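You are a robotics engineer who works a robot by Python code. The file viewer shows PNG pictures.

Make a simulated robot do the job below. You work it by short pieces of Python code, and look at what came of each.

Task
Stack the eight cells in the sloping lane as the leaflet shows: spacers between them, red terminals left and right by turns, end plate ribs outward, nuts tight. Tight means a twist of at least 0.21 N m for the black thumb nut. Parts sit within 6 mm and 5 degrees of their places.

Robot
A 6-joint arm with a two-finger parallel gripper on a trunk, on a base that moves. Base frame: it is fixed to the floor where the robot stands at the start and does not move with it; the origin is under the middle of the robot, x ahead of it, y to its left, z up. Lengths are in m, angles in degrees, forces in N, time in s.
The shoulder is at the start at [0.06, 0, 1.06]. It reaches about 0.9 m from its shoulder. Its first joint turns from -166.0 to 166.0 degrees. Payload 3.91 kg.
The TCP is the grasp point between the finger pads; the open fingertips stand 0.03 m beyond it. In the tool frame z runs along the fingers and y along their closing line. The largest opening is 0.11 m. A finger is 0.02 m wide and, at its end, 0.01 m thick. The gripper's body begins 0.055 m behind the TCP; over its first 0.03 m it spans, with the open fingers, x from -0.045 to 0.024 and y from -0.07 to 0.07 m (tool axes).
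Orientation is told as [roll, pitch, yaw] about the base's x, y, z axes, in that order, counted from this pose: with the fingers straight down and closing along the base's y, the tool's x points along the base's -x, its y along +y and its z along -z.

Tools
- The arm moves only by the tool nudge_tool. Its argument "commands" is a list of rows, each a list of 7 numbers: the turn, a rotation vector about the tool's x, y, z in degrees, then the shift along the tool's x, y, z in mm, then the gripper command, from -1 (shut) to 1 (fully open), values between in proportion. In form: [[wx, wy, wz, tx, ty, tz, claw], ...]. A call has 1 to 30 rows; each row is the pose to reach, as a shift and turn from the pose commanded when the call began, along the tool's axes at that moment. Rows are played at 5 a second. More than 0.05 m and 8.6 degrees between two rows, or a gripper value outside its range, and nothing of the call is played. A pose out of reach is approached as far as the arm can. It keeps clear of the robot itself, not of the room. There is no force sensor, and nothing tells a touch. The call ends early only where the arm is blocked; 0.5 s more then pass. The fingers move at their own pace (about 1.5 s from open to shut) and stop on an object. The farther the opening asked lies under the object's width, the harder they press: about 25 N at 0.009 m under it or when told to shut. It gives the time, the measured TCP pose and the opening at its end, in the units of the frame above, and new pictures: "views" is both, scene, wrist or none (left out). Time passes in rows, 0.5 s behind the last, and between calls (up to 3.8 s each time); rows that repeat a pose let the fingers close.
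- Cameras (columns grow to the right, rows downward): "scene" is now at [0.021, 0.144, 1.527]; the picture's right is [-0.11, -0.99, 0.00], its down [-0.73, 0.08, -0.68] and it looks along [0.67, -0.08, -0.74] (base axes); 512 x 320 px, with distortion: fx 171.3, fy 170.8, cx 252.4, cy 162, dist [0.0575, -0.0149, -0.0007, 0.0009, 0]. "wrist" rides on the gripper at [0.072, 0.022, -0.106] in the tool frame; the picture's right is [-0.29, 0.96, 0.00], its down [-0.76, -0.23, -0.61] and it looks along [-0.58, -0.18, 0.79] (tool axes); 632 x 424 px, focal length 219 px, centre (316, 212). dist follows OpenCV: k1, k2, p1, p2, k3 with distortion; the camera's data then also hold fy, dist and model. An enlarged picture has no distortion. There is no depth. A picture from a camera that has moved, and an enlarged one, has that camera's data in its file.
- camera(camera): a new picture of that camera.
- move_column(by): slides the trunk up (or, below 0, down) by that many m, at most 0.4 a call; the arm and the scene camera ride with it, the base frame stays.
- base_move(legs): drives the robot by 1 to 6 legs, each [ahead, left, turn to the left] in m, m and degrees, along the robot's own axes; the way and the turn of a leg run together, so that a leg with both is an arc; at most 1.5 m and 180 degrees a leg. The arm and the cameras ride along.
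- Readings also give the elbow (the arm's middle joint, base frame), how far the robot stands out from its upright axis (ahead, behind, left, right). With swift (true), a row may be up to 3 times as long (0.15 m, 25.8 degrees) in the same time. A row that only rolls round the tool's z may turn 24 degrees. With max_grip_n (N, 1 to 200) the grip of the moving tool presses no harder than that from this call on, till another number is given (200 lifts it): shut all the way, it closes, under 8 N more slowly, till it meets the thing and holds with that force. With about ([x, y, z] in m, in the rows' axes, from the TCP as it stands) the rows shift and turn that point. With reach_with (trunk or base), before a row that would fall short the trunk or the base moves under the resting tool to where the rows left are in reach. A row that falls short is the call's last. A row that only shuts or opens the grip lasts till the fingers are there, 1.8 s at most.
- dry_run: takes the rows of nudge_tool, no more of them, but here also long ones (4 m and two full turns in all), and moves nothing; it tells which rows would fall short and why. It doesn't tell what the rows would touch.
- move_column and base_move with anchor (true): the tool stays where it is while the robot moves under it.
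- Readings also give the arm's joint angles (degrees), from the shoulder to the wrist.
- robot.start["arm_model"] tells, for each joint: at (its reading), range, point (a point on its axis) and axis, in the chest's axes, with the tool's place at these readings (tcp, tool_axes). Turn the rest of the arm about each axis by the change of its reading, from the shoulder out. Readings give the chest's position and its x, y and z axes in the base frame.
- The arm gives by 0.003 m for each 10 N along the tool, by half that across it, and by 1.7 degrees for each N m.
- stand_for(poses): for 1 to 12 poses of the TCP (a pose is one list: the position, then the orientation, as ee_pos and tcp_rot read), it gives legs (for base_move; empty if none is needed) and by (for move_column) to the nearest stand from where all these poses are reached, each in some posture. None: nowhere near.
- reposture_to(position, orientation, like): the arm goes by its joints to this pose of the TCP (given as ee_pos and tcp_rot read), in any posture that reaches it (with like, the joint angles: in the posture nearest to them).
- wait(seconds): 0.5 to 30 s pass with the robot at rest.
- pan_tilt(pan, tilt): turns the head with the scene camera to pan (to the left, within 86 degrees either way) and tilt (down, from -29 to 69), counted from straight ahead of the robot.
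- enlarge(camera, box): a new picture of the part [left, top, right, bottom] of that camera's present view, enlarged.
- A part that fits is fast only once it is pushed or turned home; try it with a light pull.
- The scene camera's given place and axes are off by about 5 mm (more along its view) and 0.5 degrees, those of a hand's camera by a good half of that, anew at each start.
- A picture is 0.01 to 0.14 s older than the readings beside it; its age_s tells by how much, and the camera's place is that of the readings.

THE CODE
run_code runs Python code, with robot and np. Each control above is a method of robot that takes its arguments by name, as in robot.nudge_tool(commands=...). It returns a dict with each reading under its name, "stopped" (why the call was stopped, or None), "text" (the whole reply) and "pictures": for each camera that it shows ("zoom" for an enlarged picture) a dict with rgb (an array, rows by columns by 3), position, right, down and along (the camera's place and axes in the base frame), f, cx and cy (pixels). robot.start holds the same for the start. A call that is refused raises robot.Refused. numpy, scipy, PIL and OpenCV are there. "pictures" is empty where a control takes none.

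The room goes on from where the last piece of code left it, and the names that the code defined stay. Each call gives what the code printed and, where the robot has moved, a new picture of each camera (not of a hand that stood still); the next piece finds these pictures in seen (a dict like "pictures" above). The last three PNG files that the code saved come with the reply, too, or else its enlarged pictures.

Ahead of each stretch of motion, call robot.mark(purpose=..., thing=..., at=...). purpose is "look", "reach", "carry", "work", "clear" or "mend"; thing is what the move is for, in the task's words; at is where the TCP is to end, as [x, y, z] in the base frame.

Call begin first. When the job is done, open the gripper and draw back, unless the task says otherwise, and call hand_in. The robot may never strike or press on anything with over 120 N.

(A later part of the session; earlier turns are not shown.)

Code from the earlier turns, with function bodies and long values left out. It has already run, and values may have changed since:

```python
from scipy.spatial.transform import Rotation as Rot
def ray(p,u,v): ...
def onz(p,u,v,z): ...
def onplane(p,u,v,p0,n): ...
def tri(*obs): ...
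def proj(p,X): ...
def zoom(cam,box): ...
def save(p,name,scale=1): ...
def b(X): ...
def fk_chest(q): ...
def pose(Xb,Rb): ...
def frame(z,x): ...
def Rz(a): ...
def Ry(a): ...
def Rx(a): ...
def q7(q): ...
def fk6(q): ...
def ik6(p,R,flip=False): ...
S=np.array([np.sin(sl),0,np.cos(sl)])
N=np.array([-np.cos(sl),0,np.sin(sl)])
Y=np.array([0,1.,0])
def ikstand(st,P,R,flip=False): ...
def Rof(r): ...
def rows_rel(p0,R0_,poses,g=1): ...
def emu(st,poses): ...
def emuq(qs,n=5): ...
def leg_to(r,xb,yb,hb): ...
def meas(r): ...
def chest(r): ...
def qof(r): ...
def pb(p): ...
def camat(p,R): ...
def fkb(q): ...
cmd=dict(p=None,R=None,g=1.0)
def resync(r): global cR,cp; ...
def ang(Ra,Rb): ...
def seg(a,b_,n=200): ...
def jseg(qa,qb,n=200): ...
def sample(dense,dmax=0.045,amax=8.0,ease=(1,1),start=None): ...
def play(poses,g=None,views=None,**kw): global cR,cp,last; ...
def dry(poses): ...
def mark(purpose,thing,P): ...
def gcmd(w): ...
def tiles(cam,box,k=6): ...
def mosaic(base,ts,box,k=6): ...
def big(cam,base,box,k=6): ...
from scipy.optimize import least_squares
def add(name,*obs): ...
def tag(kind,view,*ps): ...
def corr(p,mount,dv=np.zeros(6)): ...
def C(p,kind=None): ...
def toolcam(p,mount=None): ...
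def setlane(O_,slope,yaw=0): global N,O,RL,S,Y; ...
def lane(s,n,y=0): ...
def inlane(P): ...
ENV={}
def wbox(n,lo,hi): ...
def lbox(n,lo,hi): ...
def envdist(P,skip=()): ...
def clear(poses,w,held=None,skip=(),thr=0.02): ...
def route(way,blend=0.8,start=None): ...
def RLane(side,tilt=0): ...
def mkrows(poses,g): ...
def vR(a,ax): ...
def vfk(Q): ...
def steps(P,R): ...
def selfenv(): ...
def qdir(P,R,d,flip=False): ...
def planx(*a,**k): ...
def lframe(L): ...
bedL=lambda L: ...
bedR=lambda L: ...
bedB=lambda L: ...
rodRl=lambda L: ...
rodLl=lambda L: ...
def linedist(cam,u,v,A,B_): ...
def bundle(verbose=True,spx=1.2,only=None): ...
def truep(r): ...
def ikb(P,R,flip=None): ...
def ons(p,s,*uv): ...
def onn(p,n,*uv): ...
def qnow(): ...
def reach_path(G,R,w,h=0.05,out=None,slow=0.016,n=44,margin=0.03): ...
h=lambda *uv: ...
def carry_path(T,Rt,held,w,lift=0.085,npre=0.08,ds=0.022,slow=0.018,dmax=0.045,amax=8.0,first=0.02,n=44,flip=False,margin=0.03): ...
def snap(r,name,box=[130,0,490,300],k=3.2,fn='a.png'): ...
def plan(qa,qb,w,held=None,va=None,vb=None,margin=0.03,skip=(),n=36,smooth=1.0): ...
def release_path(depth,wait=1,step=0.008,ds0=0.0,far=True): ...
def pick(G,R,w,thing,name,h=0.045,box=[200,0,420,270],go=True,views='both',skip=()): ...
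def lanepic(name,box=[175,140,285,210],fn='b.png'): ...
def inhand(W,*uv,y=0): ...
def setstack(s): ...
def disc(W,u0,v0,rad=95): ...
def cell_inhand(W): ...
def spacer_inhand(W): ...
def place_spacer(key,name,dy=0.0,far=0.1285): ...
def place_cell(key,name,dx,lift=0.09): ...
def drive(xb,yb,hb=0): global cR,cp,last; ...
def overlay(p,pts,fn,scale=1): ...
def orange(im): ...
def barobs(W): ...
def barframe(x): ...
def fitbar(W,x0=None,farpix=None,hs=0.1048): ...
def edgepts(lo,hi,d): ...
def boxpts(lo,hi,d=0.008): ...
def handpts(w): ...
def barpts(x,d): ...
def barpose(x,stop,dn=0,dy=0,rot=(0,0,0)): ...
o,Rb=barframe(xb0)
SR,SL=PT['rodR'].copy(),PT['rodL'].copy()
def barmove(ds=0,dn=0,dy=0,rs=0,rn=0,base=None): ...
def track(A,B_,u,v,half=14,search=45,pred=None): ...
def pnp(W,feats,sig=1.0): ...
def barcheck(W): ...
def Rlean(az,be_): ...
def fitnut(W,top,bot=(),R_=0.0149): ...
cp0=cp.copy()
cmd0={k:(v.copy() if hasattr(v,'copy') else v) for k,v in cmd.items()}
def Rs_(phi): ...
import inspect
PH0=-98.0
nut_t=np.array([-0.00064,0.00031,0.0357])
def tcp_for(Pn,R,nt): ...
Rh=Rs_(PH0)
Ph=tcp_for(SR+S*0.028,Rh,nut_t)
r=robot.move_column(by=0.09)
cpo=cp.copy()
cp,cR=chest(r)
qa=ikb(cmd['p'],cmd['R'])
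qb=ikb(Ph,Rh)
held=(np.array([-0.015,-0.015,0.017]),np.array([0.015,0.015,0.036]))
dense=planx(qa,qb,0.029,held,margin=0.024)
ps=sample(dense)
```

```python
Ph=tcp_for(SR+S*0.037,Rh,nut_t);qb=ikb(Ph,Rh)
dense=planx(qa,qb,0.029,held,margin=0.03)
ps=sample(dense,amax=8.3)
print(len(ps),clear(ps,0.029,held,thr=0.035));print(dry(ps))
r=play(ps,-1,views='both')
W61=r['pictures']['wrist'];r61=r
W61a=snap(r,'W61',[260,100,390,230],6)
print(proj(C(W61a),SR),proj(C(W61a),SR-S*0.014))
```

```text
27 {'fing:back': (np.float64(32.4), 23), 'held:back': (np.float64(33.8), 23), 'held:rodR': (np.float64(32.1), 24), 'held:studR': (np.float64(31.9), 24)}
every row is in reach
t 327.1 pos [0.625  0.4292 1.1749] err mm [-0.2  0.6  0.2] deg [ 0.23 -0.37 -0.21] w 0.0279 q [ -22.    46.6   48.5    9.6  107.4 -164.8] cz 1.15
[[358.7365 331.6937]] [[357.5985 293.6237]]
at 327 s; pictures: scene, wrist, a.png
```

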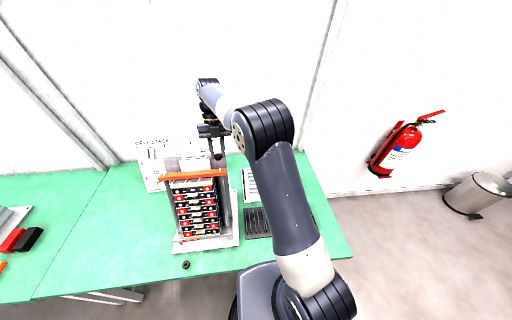

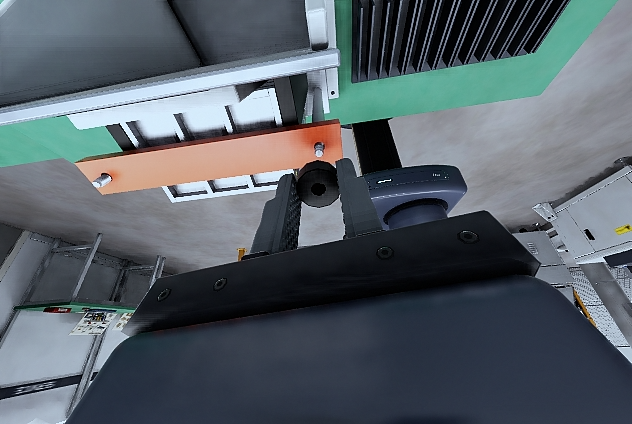

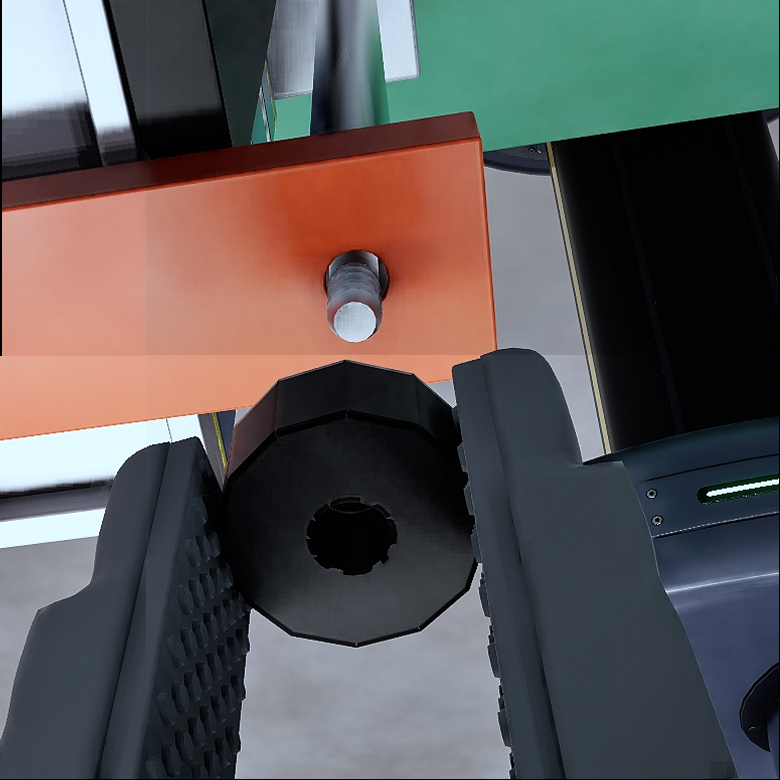

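```python
W61b=big('wrist',W61,[60,140,165,210],6);tag('w','W61',W61b);save(W61b,'a.png')
print(proj(C(W61b),SL))
S61=zoom('scene',[185,140,245,185]) if False else None
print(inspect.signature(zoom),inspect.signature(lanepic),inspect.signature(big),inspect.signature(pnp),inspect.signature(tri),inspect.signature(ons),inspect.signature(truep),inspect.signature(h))
S61=lanepic('S61',[180,138,252,183])
print(S61['rgb'].shape,S61['f'])
```

```text
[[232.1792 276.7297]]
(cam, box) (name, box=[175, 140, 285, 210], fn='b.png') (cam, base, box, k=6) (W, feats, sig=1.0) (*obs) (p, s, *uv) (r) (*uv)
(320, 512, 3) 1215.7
at 327 s; pictures: a.png, b.png
```

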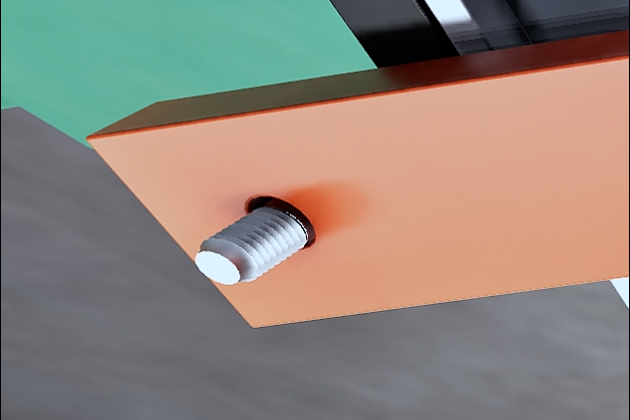

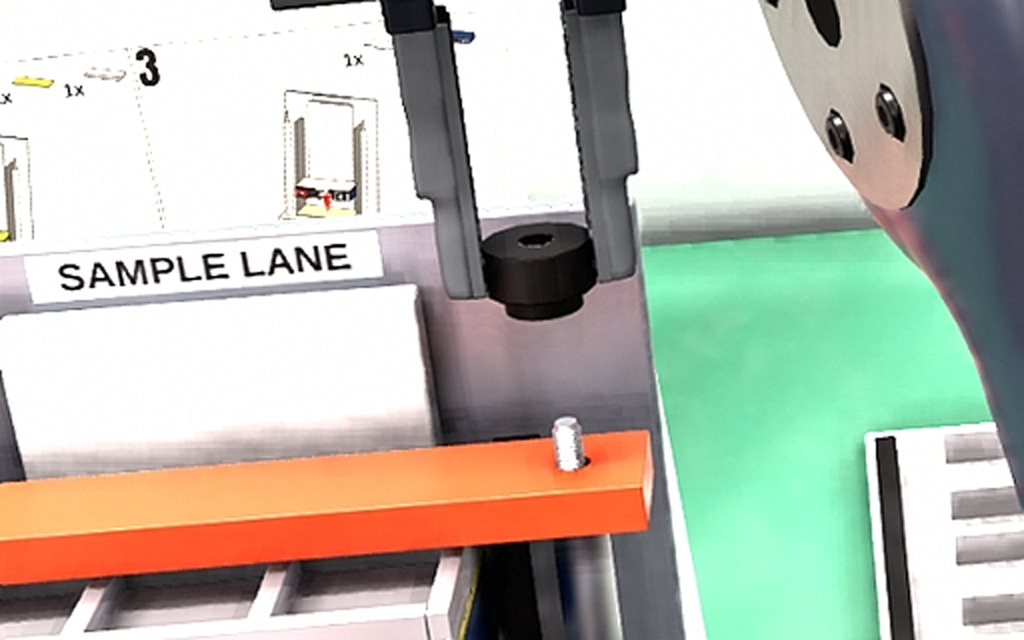

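```python
def studtool(Wa,uv,Sc,uvn,uvs,R,nt,Pguess):
    tc=toolcam(Wa);cs=C(Sc)
    def res(x):
        # x[:3] stud in tool frame; x[3:] tcp in the world as the scene camera sees it
        e=[(proj(tc,x[:3])[0]-uv)/1.5,(proj(cs,x[3:]+R@nt)[0]-h(uvn))/0.5,(proj(cs,x[3:]+R@x[:3])[0]-h(uvs))/0.5,(x[3:]-Pguess)/0.004]
        return np.concatenate(e)
    s=least_squares(res,np.r_[0,0,0.07,Pguess],x_scale=0.001)
    print('stud in tool mm',(s.x[:3]*1000).round(2),'res',s.fun.round(1),'tcp off',(1000*(s.x[3:]-Pguess)).round(1));return s.x[:3]
p,R=meas(r61);p2,R2=fkb(qof(r61))
print(np.degrees(Rot.from_matrix(cmd['R'].T@R2).as_rotvec()).round(2),(p2-cmd['p'])*1000)
x2b=fitnut(W61a,[(0,347,412),(1,421,425),(4,470,587),(5,420,630),(6,356,646),(7,291,634),(10,225,482),(11,275,430)],[(0,346,360),(1,415,374),(-1,279,381)])
st=studtool(W61a,np.array([355,322.]),S61,(535,240),(565,421),cmd['R'],x2b[:3],cmd['p'])
# two-stud check
def ray(c,uv):
    d=c['along']+c['right']*(uv[0]-c['cx'])/c['f']+c['down']*(uv[1]-c['cy'])/c['f'];return c['position'],d/np.linalg.norm(d)
o,d1=ray(toolcam(W61a),(355,322));o,d2=ray(toolcam(W61b),(216,267))
for nm,RR in (('cmd',cmd['R']),('meas',R),('fk',R2)):
    v=RR.T@(SL-SR);t=np.linalg.lstsq(np.stack([-d1,d2],1),v,rcond=None)[0]
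    print(nm,((o+d1*t[0])*1000).round(2),((d2*t[1]-d1*t[0]-v)*1000).round(2),'expected',(RR.T@(SR-cmd['p'])*1000).round(2))
```

```text
[ 0.13 -0.36 -0.17] [-0.1823  1.1254 -0.1845]
nut top mm [-0.54  0.38 17.63] phase 14.1 tilt [ 0.3  -0.31] res 2.7
Traceback (most recent call last):
  File "code116", line 12, in <module>
    st=studtool(W61a,np.array([355,322.]),S61,(535,240),(565,421),cmd['R'],x2b[:3],cmd['p'])
  File "code116", line 7, in studtool
    s=least_squares(res,np.r_[0,0,0.07,Pguess],x_scale=0.001)
  File "code116", line 6, in res
    return np.concatenate(e)
           ~~~~~~~~~~~~~~^^^
ValueError: all the input arrays must have same number of dimensions, but the array at index 0 has 1 dimension(s) and the array at index 1 has 2 dimension(s)
at 327 s; pictures: none, as the robot has not moved
```

```python
print(h((535,240)))
def studtool(Wa,uv,Sc,uvn,uvs,R,nt,Pguess):
    tc=toolcam(Wa);cs=C(Sc)
    def res(x):
        e=[(proj(tc,x[:3])[0]-uv)/1.5,(proj(cs,x[3:]+R@nt)[0]-np.ravel(h(uvn)))/0.5,(proj(cs,x[3:]+R@x[:3])[0]-np.ravel(h(uvs)))/0.5,(x[3:]-Pguess)/0.004]
        return np.concatenate(e)
    s=least_squares(res,np.r_[0,0,0.07,Pguess],x_scale=0.001)
    print('stud in tool mm',(s.x[:3]*1000).round(2),'res',s.fun.round(1),'tcp off',(1000*(s.x[3:]-Pguess)).round(1));return s.x[:3]
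st=studtool(W61a,np.array([355,322.]),S61,(535,240),(565,421),cmd['R'],x2b[:3],cmd['p'])
def ray_(c,uv):
    d=c['along']+c['right']*(uv[0]-c['cx'])/c['f']+c['down']*(uv[1]-c['cy'])/c['f'];return c['position'],d/np.linalg.norm(d)
o,d1=ray_(toolcam(W61a),(355,322));o,d2=ray_(toolcam(W61b),(216,267))
for nm,RR in (('cmd',cmd['R']),('meas',R),('fk',R2)):
    v=RR.T@(SL-SR);t=np.linalg.lstsq(np.stack([-d1,d2],1),v,rcond=None)[0]
    print(nm,((o+d1*t[0])*1000).round(2),((d2*t[1]-d1*t[0]-v)*1000).round(2),'expected',(RR.T@(SR-cmd['p'])*1000).round(2))
```

```text
[(267.25, 119.75)]
stud in tool mm [ 1.06  1.81 71.86] res [ 0.1 -0.   0.2 -0.  -0.2  0.  -0.3  0.5 -0.2] tcp off [-1.   1.9 -0.6]
cmd [ 1.5   1.9  70.77] [1.01 0.15 0.42] expected [-0.64  0.31 72.69]
meas [ 1.63  1.93 70.47] [0.14 0.02 0.06] expected [-0.17  0.61 72.69]
fk [ 1.51  1.9  70.75] [0.37 0.05 0.15] expected [-0.18  0.48 72.69]
at 327 s; pictures: none, as the robot has not moved
```

```python
st=np.array([0.00125,0.00185,0.0713]);nt=np.array([-0.0006,0.00033,0.0357])
e=np.radians([0.18,-0.36,0.0])
Ra=Rh@Rot.from_rotvec(e).as_matrix()
Rcorr=Rot.from_rotvec(-Rh@e).as_matrix()
dP=Ra@st-Rh@nt
Ptip=cmd['p']+dP       # commanded TCP with the collar's bottom at the stud's tip
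print(dP*1000,Rh.T@dP*1000)
Rc=Rcorr@Rh
ps=[(Ptip+S*d,Rc) for d in (0.026,0.014,0.006,0.002,0.0,-0.0015,-0.003)]
r=play(ps,-1,views='both');r62=r
W62a=snap(r,'W62',[260,100,390,230],6)
S62=lanepic('S62',[195,150,243,180])
p2,R2=fkb(qof(r));print('along S meas/fk',1000*(meas(r)[0]-cmd['p'])@S,1000*(p2-cmd['p'])@S)
```

```text
[-13.1131  -1.0182 -33.1491] [ 1.402   1.296  35.6119]
t 328.9 pos [0.6108 0.4267 1.1382] err mm [-0.1 -0.9 -0.7] deg [ 0.26 -0.12 -0.16] w 0.0279 q [ -22.5   45.5   56.5    9.2  100.1 -165.5] cz 1.15
along S meas/fk -0.6254910391482278 0.20187600704464967
at 329 s; pictures: scene, wrist, a.png, b.png
```

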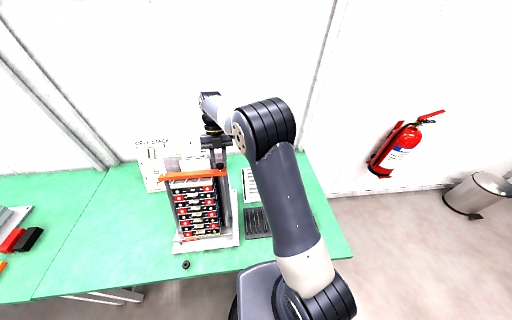

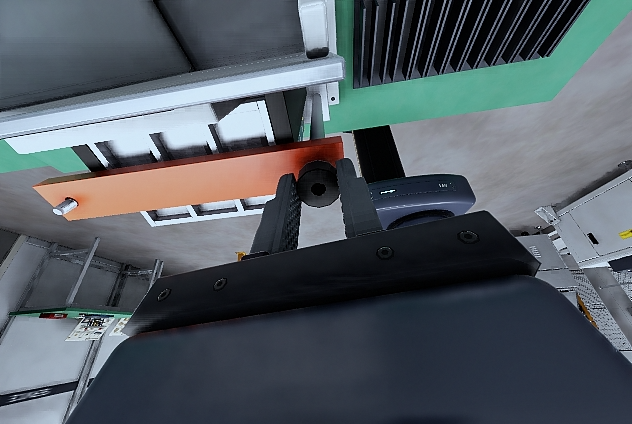

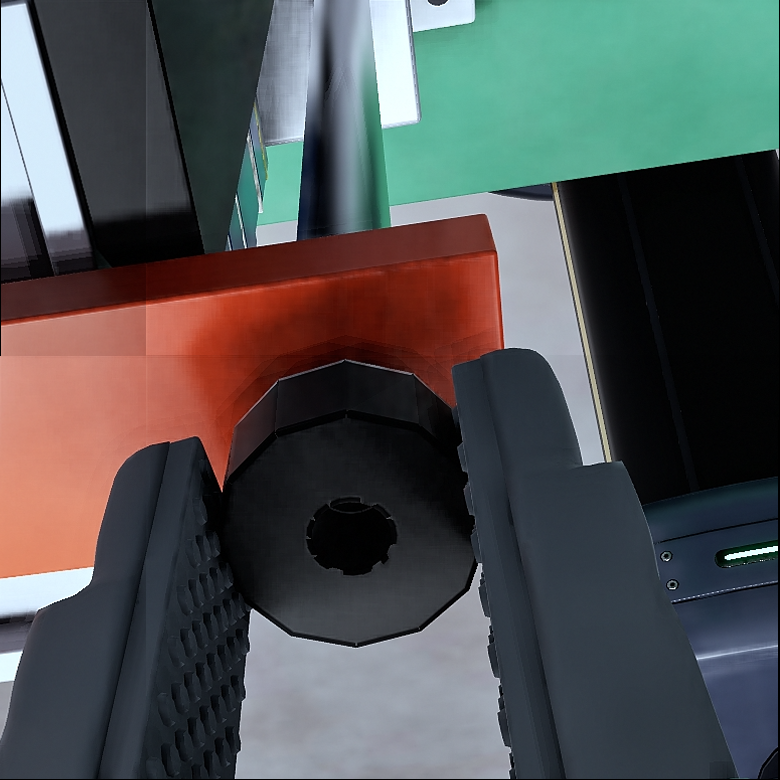

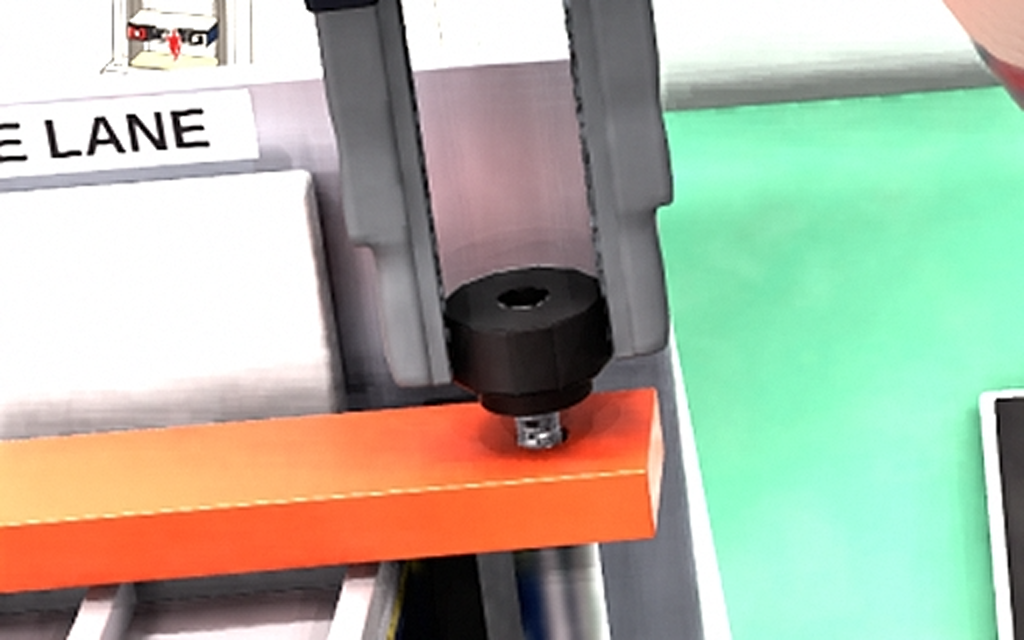

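```python
def sy(Sc,uv,n=0.0505):
    o,d=ray_(C(Sc),np.ravel(h(uv)));t=(n-inlane(o)[1])/(d@N);return (inlane(o+t*d)*1000).round(2)
print('tip',sy(S61,(565,421)),'nut before',sy(S61,(535,240)),'nut now',sy(S62,(523,296)),'stud foot',sy(S62,(541,439)))
# bar corner seen from the wrist: shift of the camera
for Wp,uv in ((W61a,(481,139)),(W62a,(497,251))):
    o,d=ray_(toolcam(Wp),uv);print(o,d)
o,d1=ray_(toolcam(W61a),(481,139));o,d2=ray_(toolcam(W62a),(497,251))
P1=o+d1*((0.0713+0.0135-o[2])/d1[2]);print(P1*1000)
for dz in (0.0376,0.0386,0.0396):
    P2=o+d2*((P1[2]-dz-o[2])/d2[2]);print(dz,(P1-P2)*1000)
```

```text
tip [ 299.25   50.5  -104.16] nut before [ 352.72   50.5  -102.62] nut now [ 315.14   50.5  -104.62] stud foot [ 286.17   50.5  -104.44]
[ 0.0722  0.0203 -0.105 ] [-0.2817  0.0214  0.9593]
[ 0.0722  0.0203 -0.105 ] [-0.3538  0.0148  0.9352]
[16.4536 24.5794 84.8   ]
0.0376 [ 1.838   1.8264 37.6   ]
0.0386 [ 1.4597  1.8422 38.6   ]
0.0396 [ 1.0815  1.858  39.6   ]
at 329 s; pictures: none, as the robot has not moved
```

```python
def Rz_t(a): return Rot.from_euler('z',a,degrees=True).as_matrix()
off=np.array([-0.0004,0.0,0.0])
AX=dict(P=cmd['p']+cmd['R']@off,R=cmd['R'].copy())   # screw axis: a point on it and the tool frame at roll 0
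def scr(a,d,off=off):
    R=AX['R']@Rz_t(a);return (AX['P']+AX['R'][:,2]*d-R@off,R)
def angs(a0,a1,mx=23.8,e0=0.6,e1=0.5):
    n=3
    while True:
        w=np.ones(n);w[0]=e0;w[-1]=e1
        if w.sum()*mx>=abs(a1-a0): break
        n+=1
    return a0+(a1-a0)*np.cumsum(w)/w.sum()
A=angs(0,330)
ps=[scr(a,0.0008*min(1,a/40)+0.00125*a/360) for a in A]
print(len(ps),dry(ps),clear(ps,0.04,None,thr=0.02,skip=('studR','rodR')))
mark('work','thumb nut',ps[-1][0])
try:
    r=play(ps,-1,views='both')
except robot.Refused as e_:
    print('refused',e_)
else:
    r63=r;W63a=snap(r,'W63',[260,100,390,230],6);S63=lanepic('S63',[195,150,243,180])
    p2,R2=fkb(qof(r));print('along S meas/fk',1000*(meas(r)[0]-cmd['p'])@S,1000*(p2-cmd['p'])@S)
```

```text
15 every row is in reach {'fing:bar': (np.float64(14.8), 14)}
t 332.3 pos [0.6098 0.4287 1.137 ] err mm [-0.2  0.9 -0.1] deg [-0.17 -0.34 -0.31] w 0.0271 q [-22.8  45.5  56.7   8.8 100.  164.5] cz 1.15
along S meas/fk -0.17379035784953098 0.5314464565199754
at 332 s; pictures: scene, wrist, a.png, b.png
```

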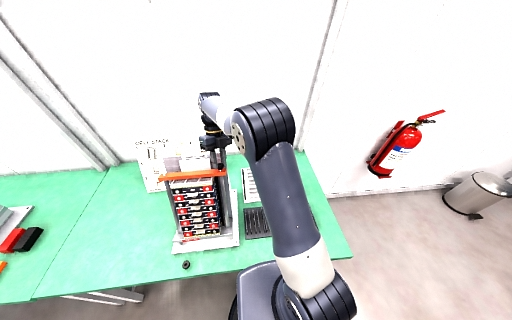

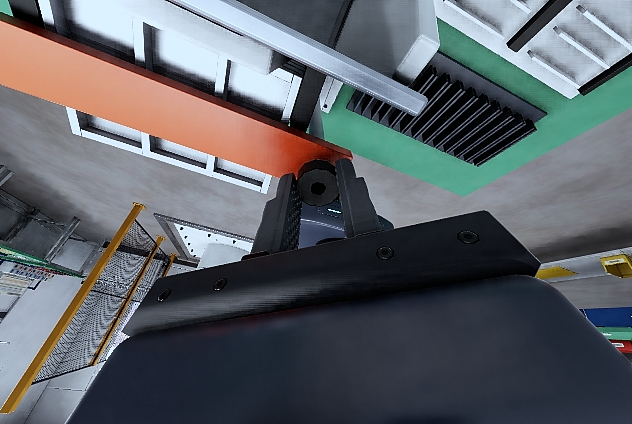

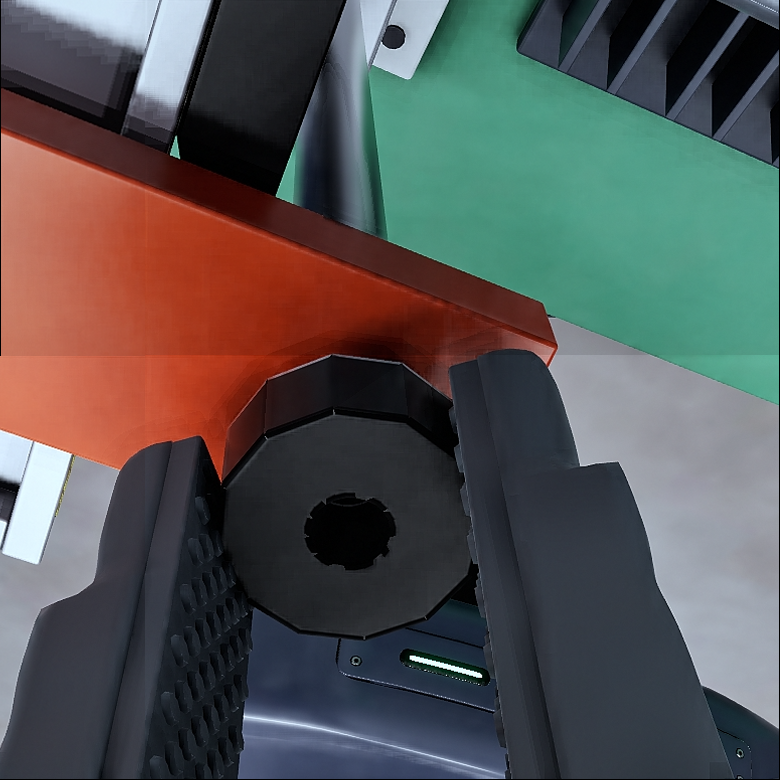

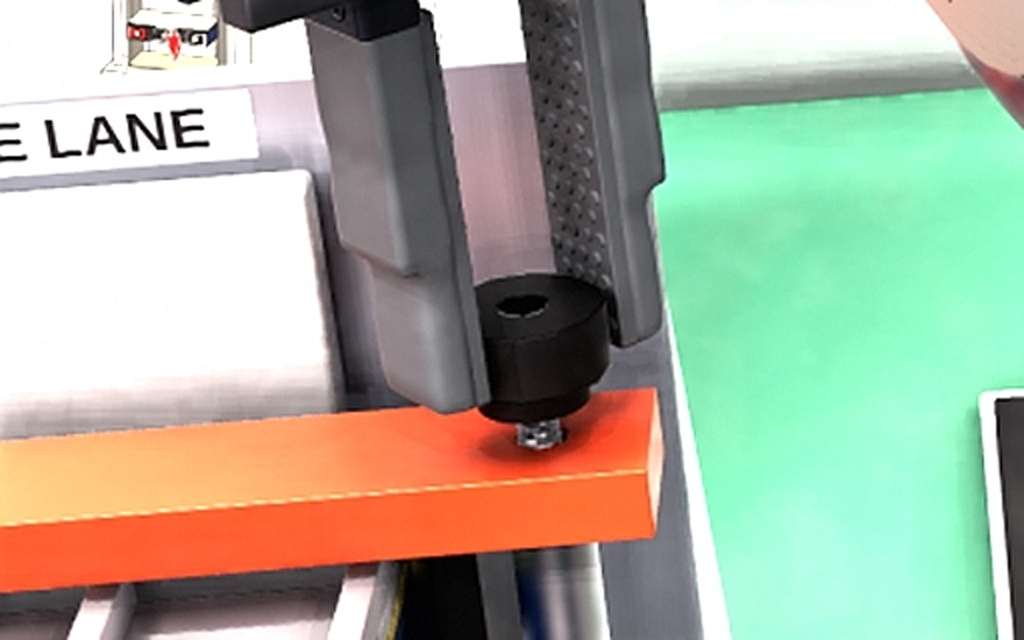

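```python
x3=fitnut(W63a,[(0,335,410),(1,409,418),(4,470,573),(5,426,619),(6,364,638),(7,298,631),(10,223,491),(11,266,434)],[(0,334,355),(1,403,364),(-1,269,380)])
print('nut now',sy(S63,(522,305)),'before',sy(S62,(523,296)))
```

```text
nut top mm [-0.65  0.21 18.83] phase 10.0 tilt [0.74 1.7 ] res 4.8
nut now [ 313.36   50.5  -104.18] before [ 315.14   50.5  -104.62]
at 332 s; pictures: none, as the robot has not moved
```

```python
d0=0.0008+0.00125*330/360
GO=gcmd(0.038)
A=angs(330,-2)
ps=[scr(330,d0)]+[scr(a,d0+0.0012*(330-a)/332) for a in A]
r=play(ps,GO,views='both');r64=r
W64a=snap(r,'W64',[260,100,390,230],6);S64=lanepic('S64',[195,150,243,180])
d1=d0+0.0012
```

```text
t 336.2 pos [0.6099 0.428  1.1367] err mm [0.3 0.4 0.7] deg [-0.34 -0.08 -0.46] w 0.038 q [ -22.7   45.4   57.1    8.8   99.6 -167.8] cz 1.15
at 336 s; pictures: scene, wrist, a.png, b.png
```

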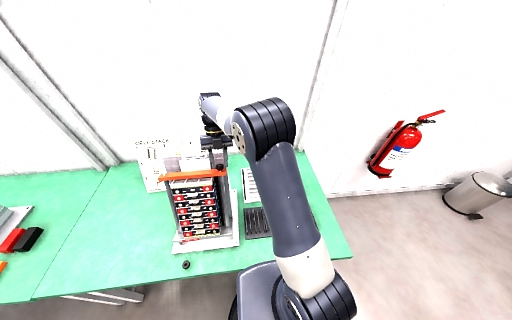

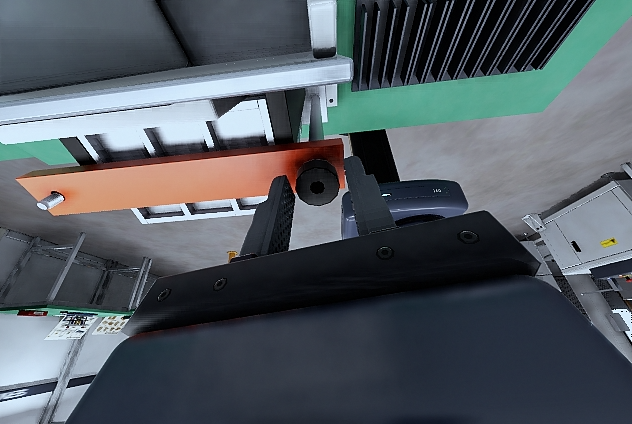

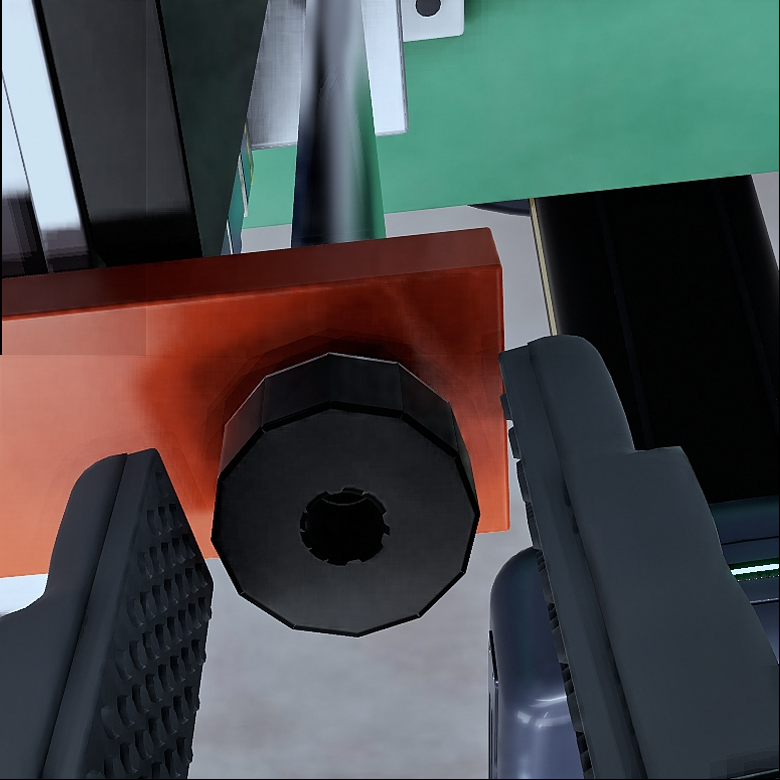

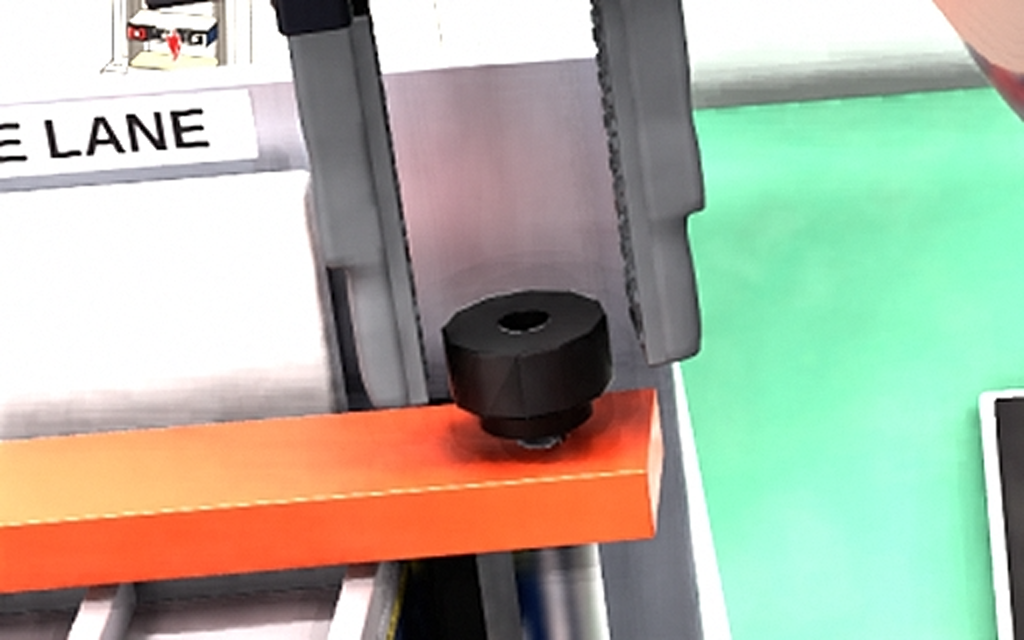

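```python
x4=fitnut(W64a,[(0,331,404),(1,404,414),(2,460,451),(3,481,511),(4,467,571),(5,421,617),(6,358,636),(7,291,628),(8,237,594),(9,211,541),(10,220,481),(11,263,428)],[(0,330,353),(1,398,364),(-1,265,378)])
print('nut now',sy(S64,(524,320)))
o,d2=ray_(toolcam(W64a),(501,265))
P1t=Rz_t(2)@(P1-np.array([0.0014,0.0018,0.0386]))
for dz in (0.002,0.003,0.004):
    P2=o+d2*((P1t[2]-dz-o[2])/d2[2]);print(dz,(P1t-P2)*1000)
```

```text
nut top mm [-0.31 -0.25 19.52] phase 10.6 tilt [ 1.63 -0.26] res 3.2
nut now [ 310.31   50.5  -104.23]
0.002 [0.2371 0.4916 2.    ]
0.003 [-0.1528  0.508   3.    ]
0.004 [-0.5427  0.5245  4.    ]
at 336 s; pictures: none, as the robot has not moved
```

```python
d2_=d1+0.0012
A=angs(-2,331)
ps=[scr(-2,d2_),scr(-2,d2_)]+[scr(a,d2_+0.0012*min(1,(a+2)/30)+0.00125*(a+2)/360) for a in A]
r=play(ps,[GO,-1]+[-1]*len(A),views='both');r65=r
d3=d2_+0.0012+0.00125*333/360
W65a=snap(r,'W65',[260,100,390,230],6);S65=lanepic('S65',[195,150,243,180])
p2,R2=fkb(qof(r));print('along S meas/fk',1000*(meas(r)[0]-cmd['p'])@S,1000*(p2-cmd['p'])@S)
```

```text
t 340.3 pos [0.608  0.4285 1.1346] err mm [-0.1  0.7  1.9] deg [ 0.25 -0.31 -0.04] w 0.029 q [-22.7  45.4  57.4   9.2  99.3 165.6] cz 1.15
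along S meas/fk 1.6323358600384823 2.288023071622336
at 340 s; pictures: scene, wrist, a.png, b.png
```

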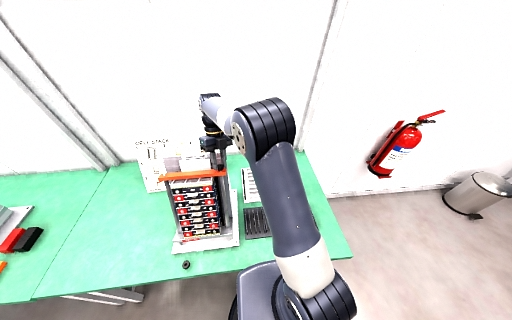

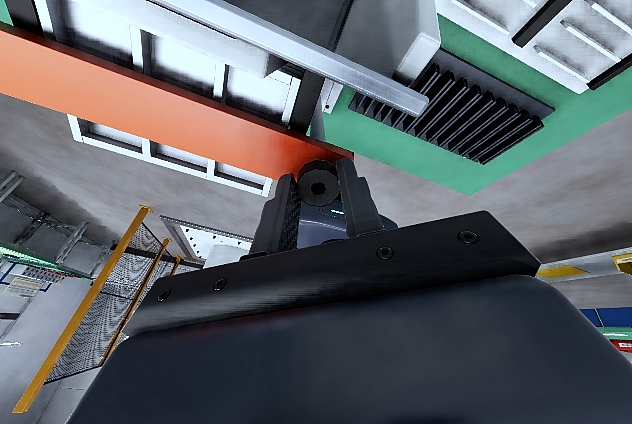

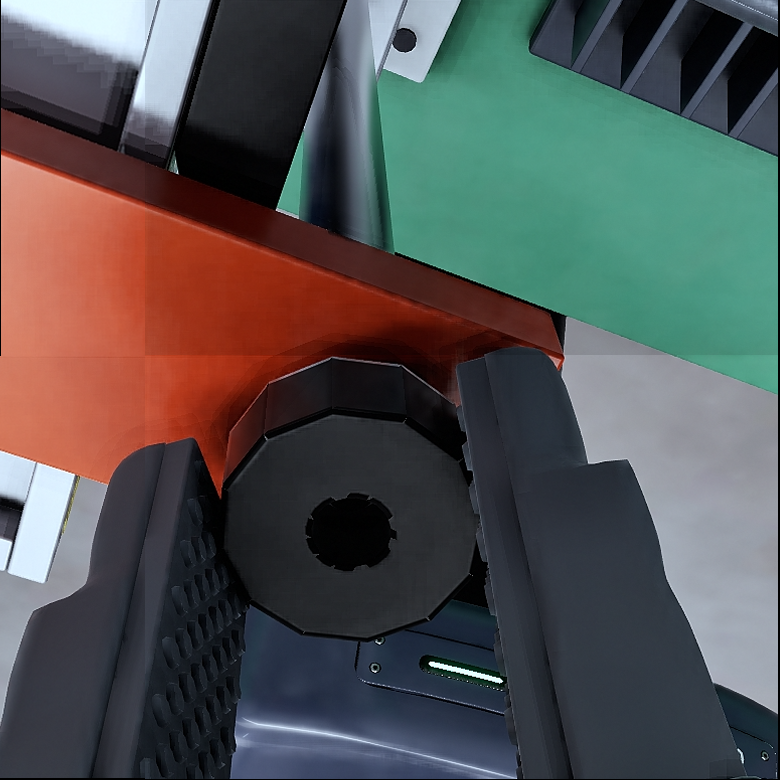

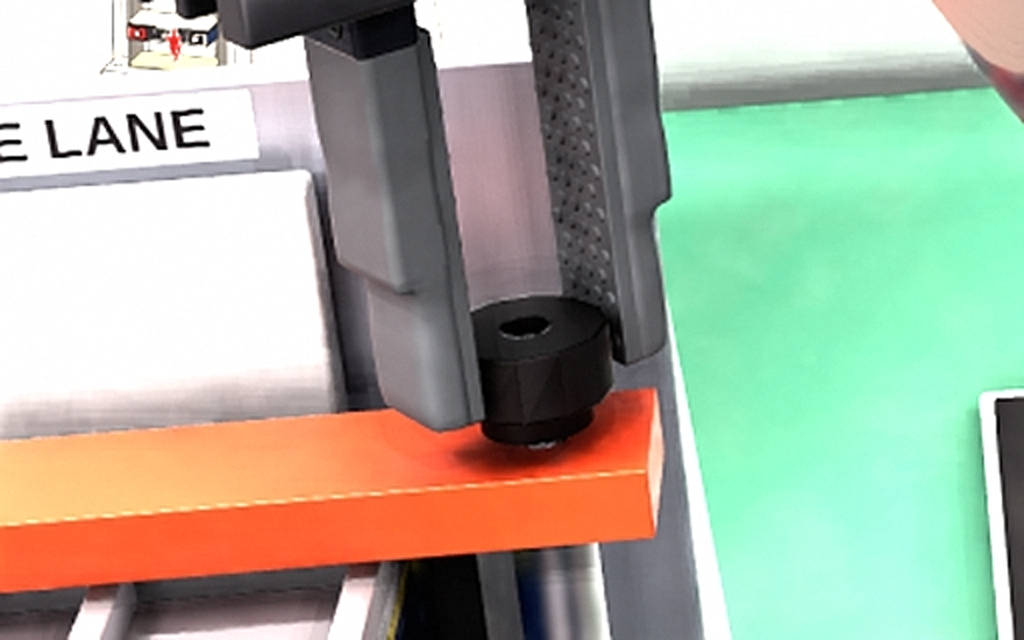

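```python
PITCH=0.00125
SC=dict(a=331,d=d3)
def lag(r):
    q=qof(r);R1=meas(r)[1];R2=fkb(q)[1]
    return [round(float(np.degrees(Rot.from_matrix(cmd['R'].T@R_).as_rotvec())[2]),2) for R_ in (R1,R2)]
def stroke(a1=331,a0=-2,views=None,dd=0.0):
    a,d=SC['a'],SC['d']
    A=angs(a,a0,e0=0.7,e1=0.6)
    ps=[scr(a,d)]+[scr(x,d+dd*(a-x)/(a-a0)) for x in A];d+=dd
    g=[GO]*len(ps)
    ps+=[scr(a0,d)];g+=[-1]
    play(ps,g)
    A=angs(a0,a1,e0=0.7,e1=0.6)
    ps=[scr(x,d+PITCH*(x-a0)/360) for x in A]
    r=play(ps,-1,views=views)
    SC['a'],SC['d']=a1,d+PITCH*(a1-a0)/360
    print('   lag',lag(r),'along S',round(1000*(meas(r)[0]-cmd['p'])@S,1),round(1000*(fkb(qof(r))[0]-cmd['p'])@S,1))
    return r
for i in range(3):
    r=stroke(views='both' if i==2 else None)
    if np.mean(lag(r))<-0.7: break
r66=r
if 'wrist' not in r['pictures']: r=robot.camera(camera='wrist')
W66a=snap(r,'W66',[260,100,390,230],6);S66=lanepic('S66',[195,150,243,180])
```

```text
t 344.6 pos [0.6086 0.428  1.1328] err mm [0.4 0.4 0.1] deg [ 0.04 -0.17 -0.27] w 0.0283 q [ -22.7   45.4   57.8    9.1   98.9 -167.6] cz 1.15
t 348.2 pos [0.6075 0.4283 1.1313] err mm [-0.1  0.6 -0.4] deg [ 0.38 -0.21  0.32] w 0.0279 q [-22.7  45.4  57.9   9.3  98.8 165.8] cz 1.15
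   lag [0.32, 0.17] along S -0.4 0.4
t 352.5 pos [0.6076 0.4278 1.1318] err mm [-0.1  0.2  0.1] deg [-0.14 -0.28 -0.44] w 0.028 q [ -22.7   45.4   58.     9.2   98.9 -167.8] cz 1.15
t 355.9 pos [0.606  0.4275 1.1308] err mm [-1.2 -0.3  0.2] deg [ 0.41 -0.82 -0.  ] w 0.0271 q [-22.6  45.6  57.8   9.3  99.3 165.6] cz 1.149
   lag [-0.0, 0.06] along S -0.3 0.0
t 360.5 pos [0.6067 0.4278 1.1298] err mm [-0.5  0.2 -0.8] deg [ 0.06 -0.14  0.01] w 0.0289 q [ -22.7   45.4   58.1    9.1   98.7 -167.5] cz 1.149
t 363.9 pos [0.6068 0.4279 1.1294] err mm [ 0.1  0.1 -0.2] deg [ 0.35 -0.21 -0.07] w 0.0289 q [-22.7  45.4  58.3   9.3  98.4 165.5] cz 1.149
   lag [-0.07, -0.07] along S -0.1 -0.3
at 364 s; pictures: scene, wrist, a.png, b.png
```

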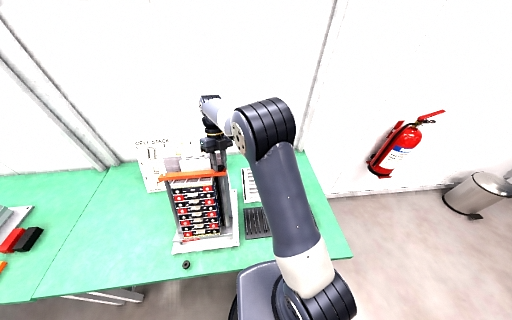

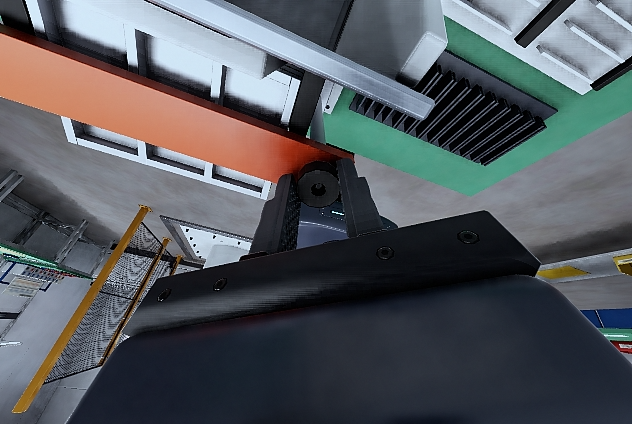

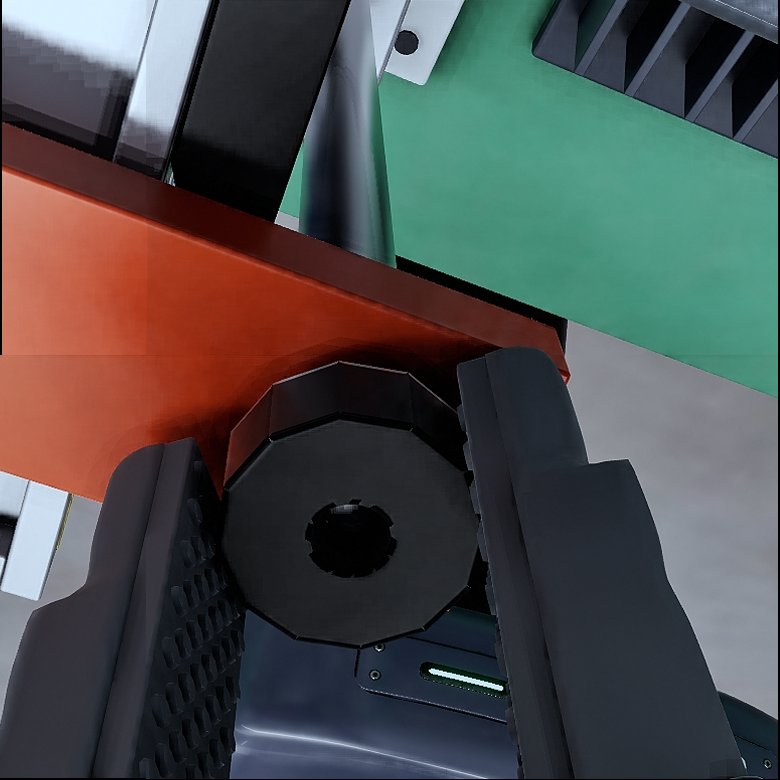

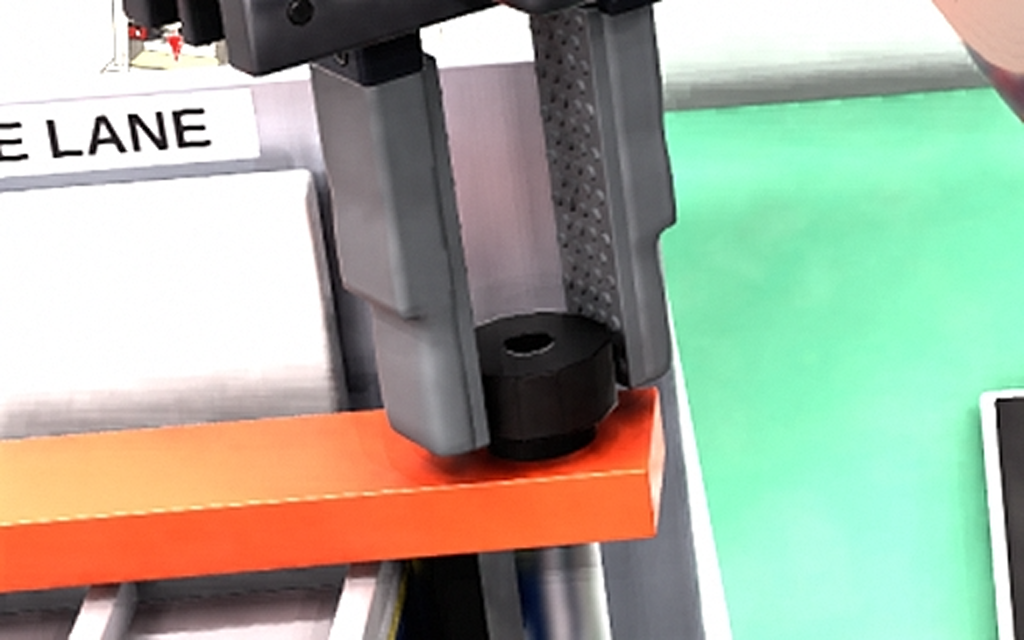

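```python
print('nut top',sy(S66,(529,343)))
S66z=lanepic('S66z',[211,164,230,176],'b.png')
from PIL import Image
im=np.array(Image.open('b.png')).astype(float);Image.fromarray((255*(im/255)**0.55).astype(np.uint8)).save('b.png')
print(S66z['f'],S66z['rgb'].shape)
```

```text
nut top [ 305.61   50.5  -104.33]
2791.2 (320, 512, 3)
at 364 s; pictures: b.png
```

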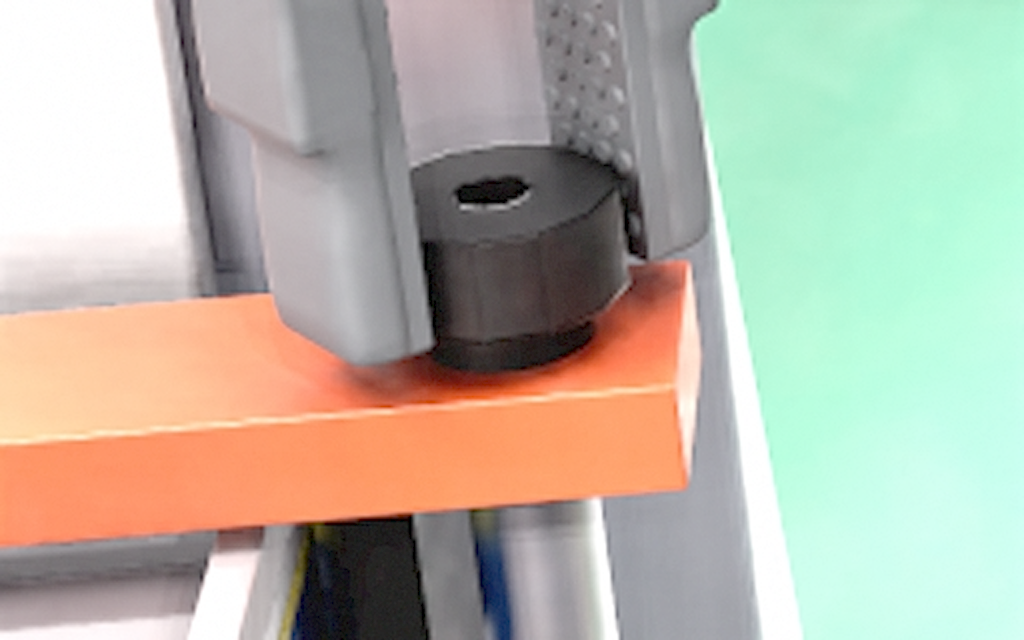

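```python
print('nut top',sy(S66z,(492,191)))
print('collar front',sy(S66z,(490,371),0.0505+0.010))
print('head bottom front',sy(S66z,(478,343),0.0505+0.0148),'head top front',sy(S66z,(472,244),0.0505+0.0148))
for dn in (0.017,0.018): print('bar front top',sy(S66z,(676,385),0.0505+dn),'back',sy(S66z,(688,261),0.0505-dn),'front bottom',sy(S66z,(685,489),0.0505+dn))
```

```text
nut top [ 305.65   50.5  -104.35]
collar front [ 286.74   60.5  -102.59]
head bottom front [ 292.83   65.3  -102.27] head top front [ 305.67   65.3  -103.12]
bar front top [ 286.24   67.5  -124.86] back [ 286.49   33.5  -124.89] front bottom [ 272.4    67.5  -124.45]
bar front top [ 286.73   68.5  -124.96] back [ 286.03   32.5  -124.8 ] front bottom [ 272.91   68.5  -124.55]
at 364 s; pictures: none, as the robot has not moved
```

```python
def turn(a1,views=None,feed=1.0,**kw):
    a0,d=SC['a'],SC['d']
    A=angs(a0,a1,e0=0.7,e1=0.6,**kw)
    ps=[scr(x,d+feed*PITCH*(x-a0)/360) for x in A]
    r=play(ps,-1,views=views)
    SC['a'],SC['d']=a1,d+feed*PITCH*(a1-a0)/360
    print('   lag',lag(r),'along S',round(1000*(meas(r)[0]-cmd['p'])@S,1),round(1000*(fkb(qof(r))[0]-cmd['p'])@S,1))
    return r
r=stroke(a1=130,views='wrist')
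for a in (230,331):
    if np.mean(lag(r))<-0.45: break
    r=turn(a,views='wrist')
r67=r;W67a=snap(r,'W67',[260,100,390,230],6);S67z=lanepic('S67z',[211,164,230,176],'b.png')
```

```text
t 368.3 pos [0.6074 0.4277 1.1293] err mm [ 0.6  0.1 -0.2] deg [-0.24 -0.28 -0.44] w 0.0277 q [ -22.8   45.5   58.2    8.9   98.5 -167.8] cz 1.149
t 370.1 pos [0.6036 0.4261 1.1301] err mm [-2.4 -1.1  0.7] deg [-0.39  0.49 -0.48] w 0.0276 q [-22.7  45.3  58.6   9.1  98.6 -36. ] cz 1.149
   lag [-0.48, -0.52] along S -0.3 -0.7
at 370 s; pictures: scene, wrist, a.png, b.png
```

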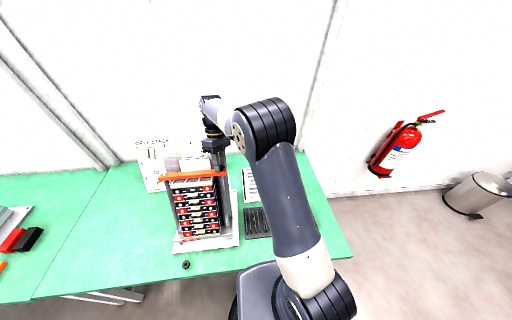

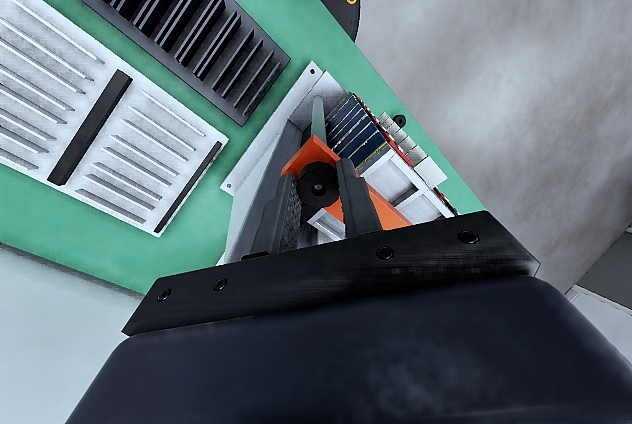

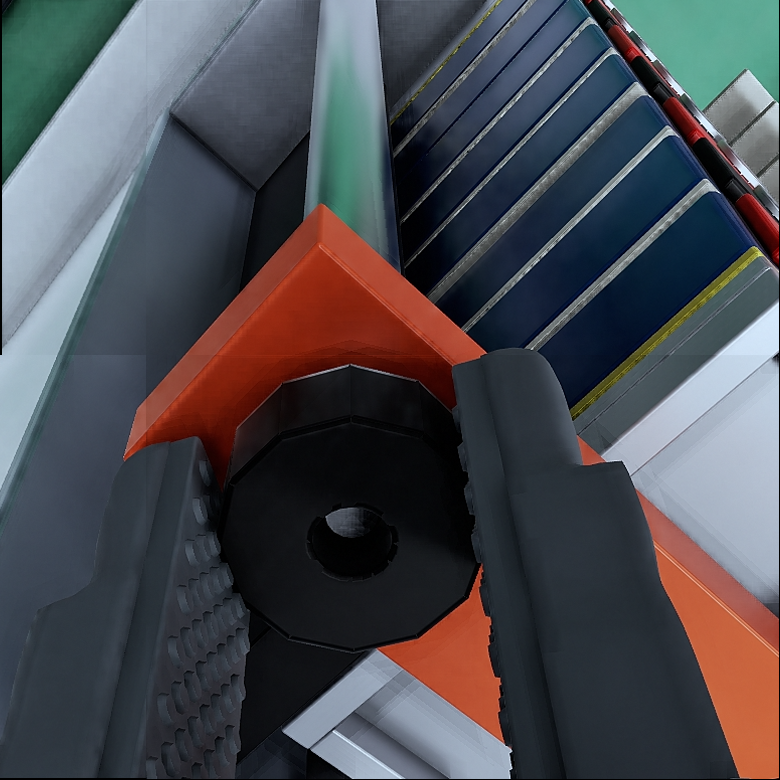

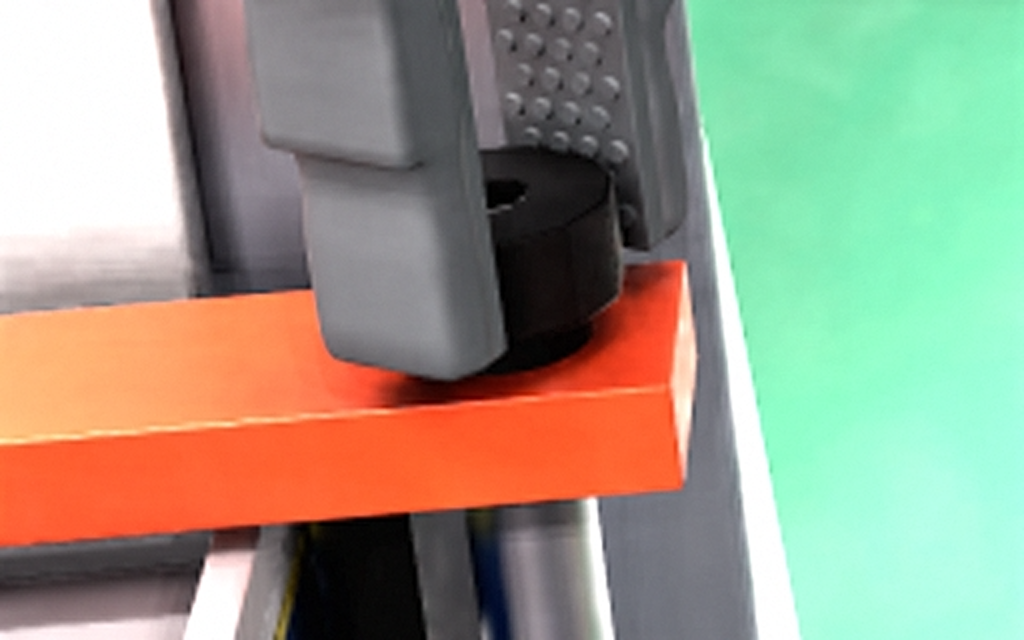

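```python
r=turn(230,views='wrist');r68=r
W68a=snap(r,'W68',[260,100,390,230],6);S68z=lanepic('S68z',[211,164,230,176],'b.png')
```

```text
t 371.5 pos [0.6062 0.4272 1.1292] err mm [ 0.4 -0.6  0.1] deg [ 0.32  0.01 -0.3 ] w 0.0271 q [-22.8  45.3  58.6   8.9  98.3  64.3] cz 1.15
   lag [-0.3, -0.28] along S 0.3 0.4
at 371 s; pictures: scene, wrist, a.png, b.png
```

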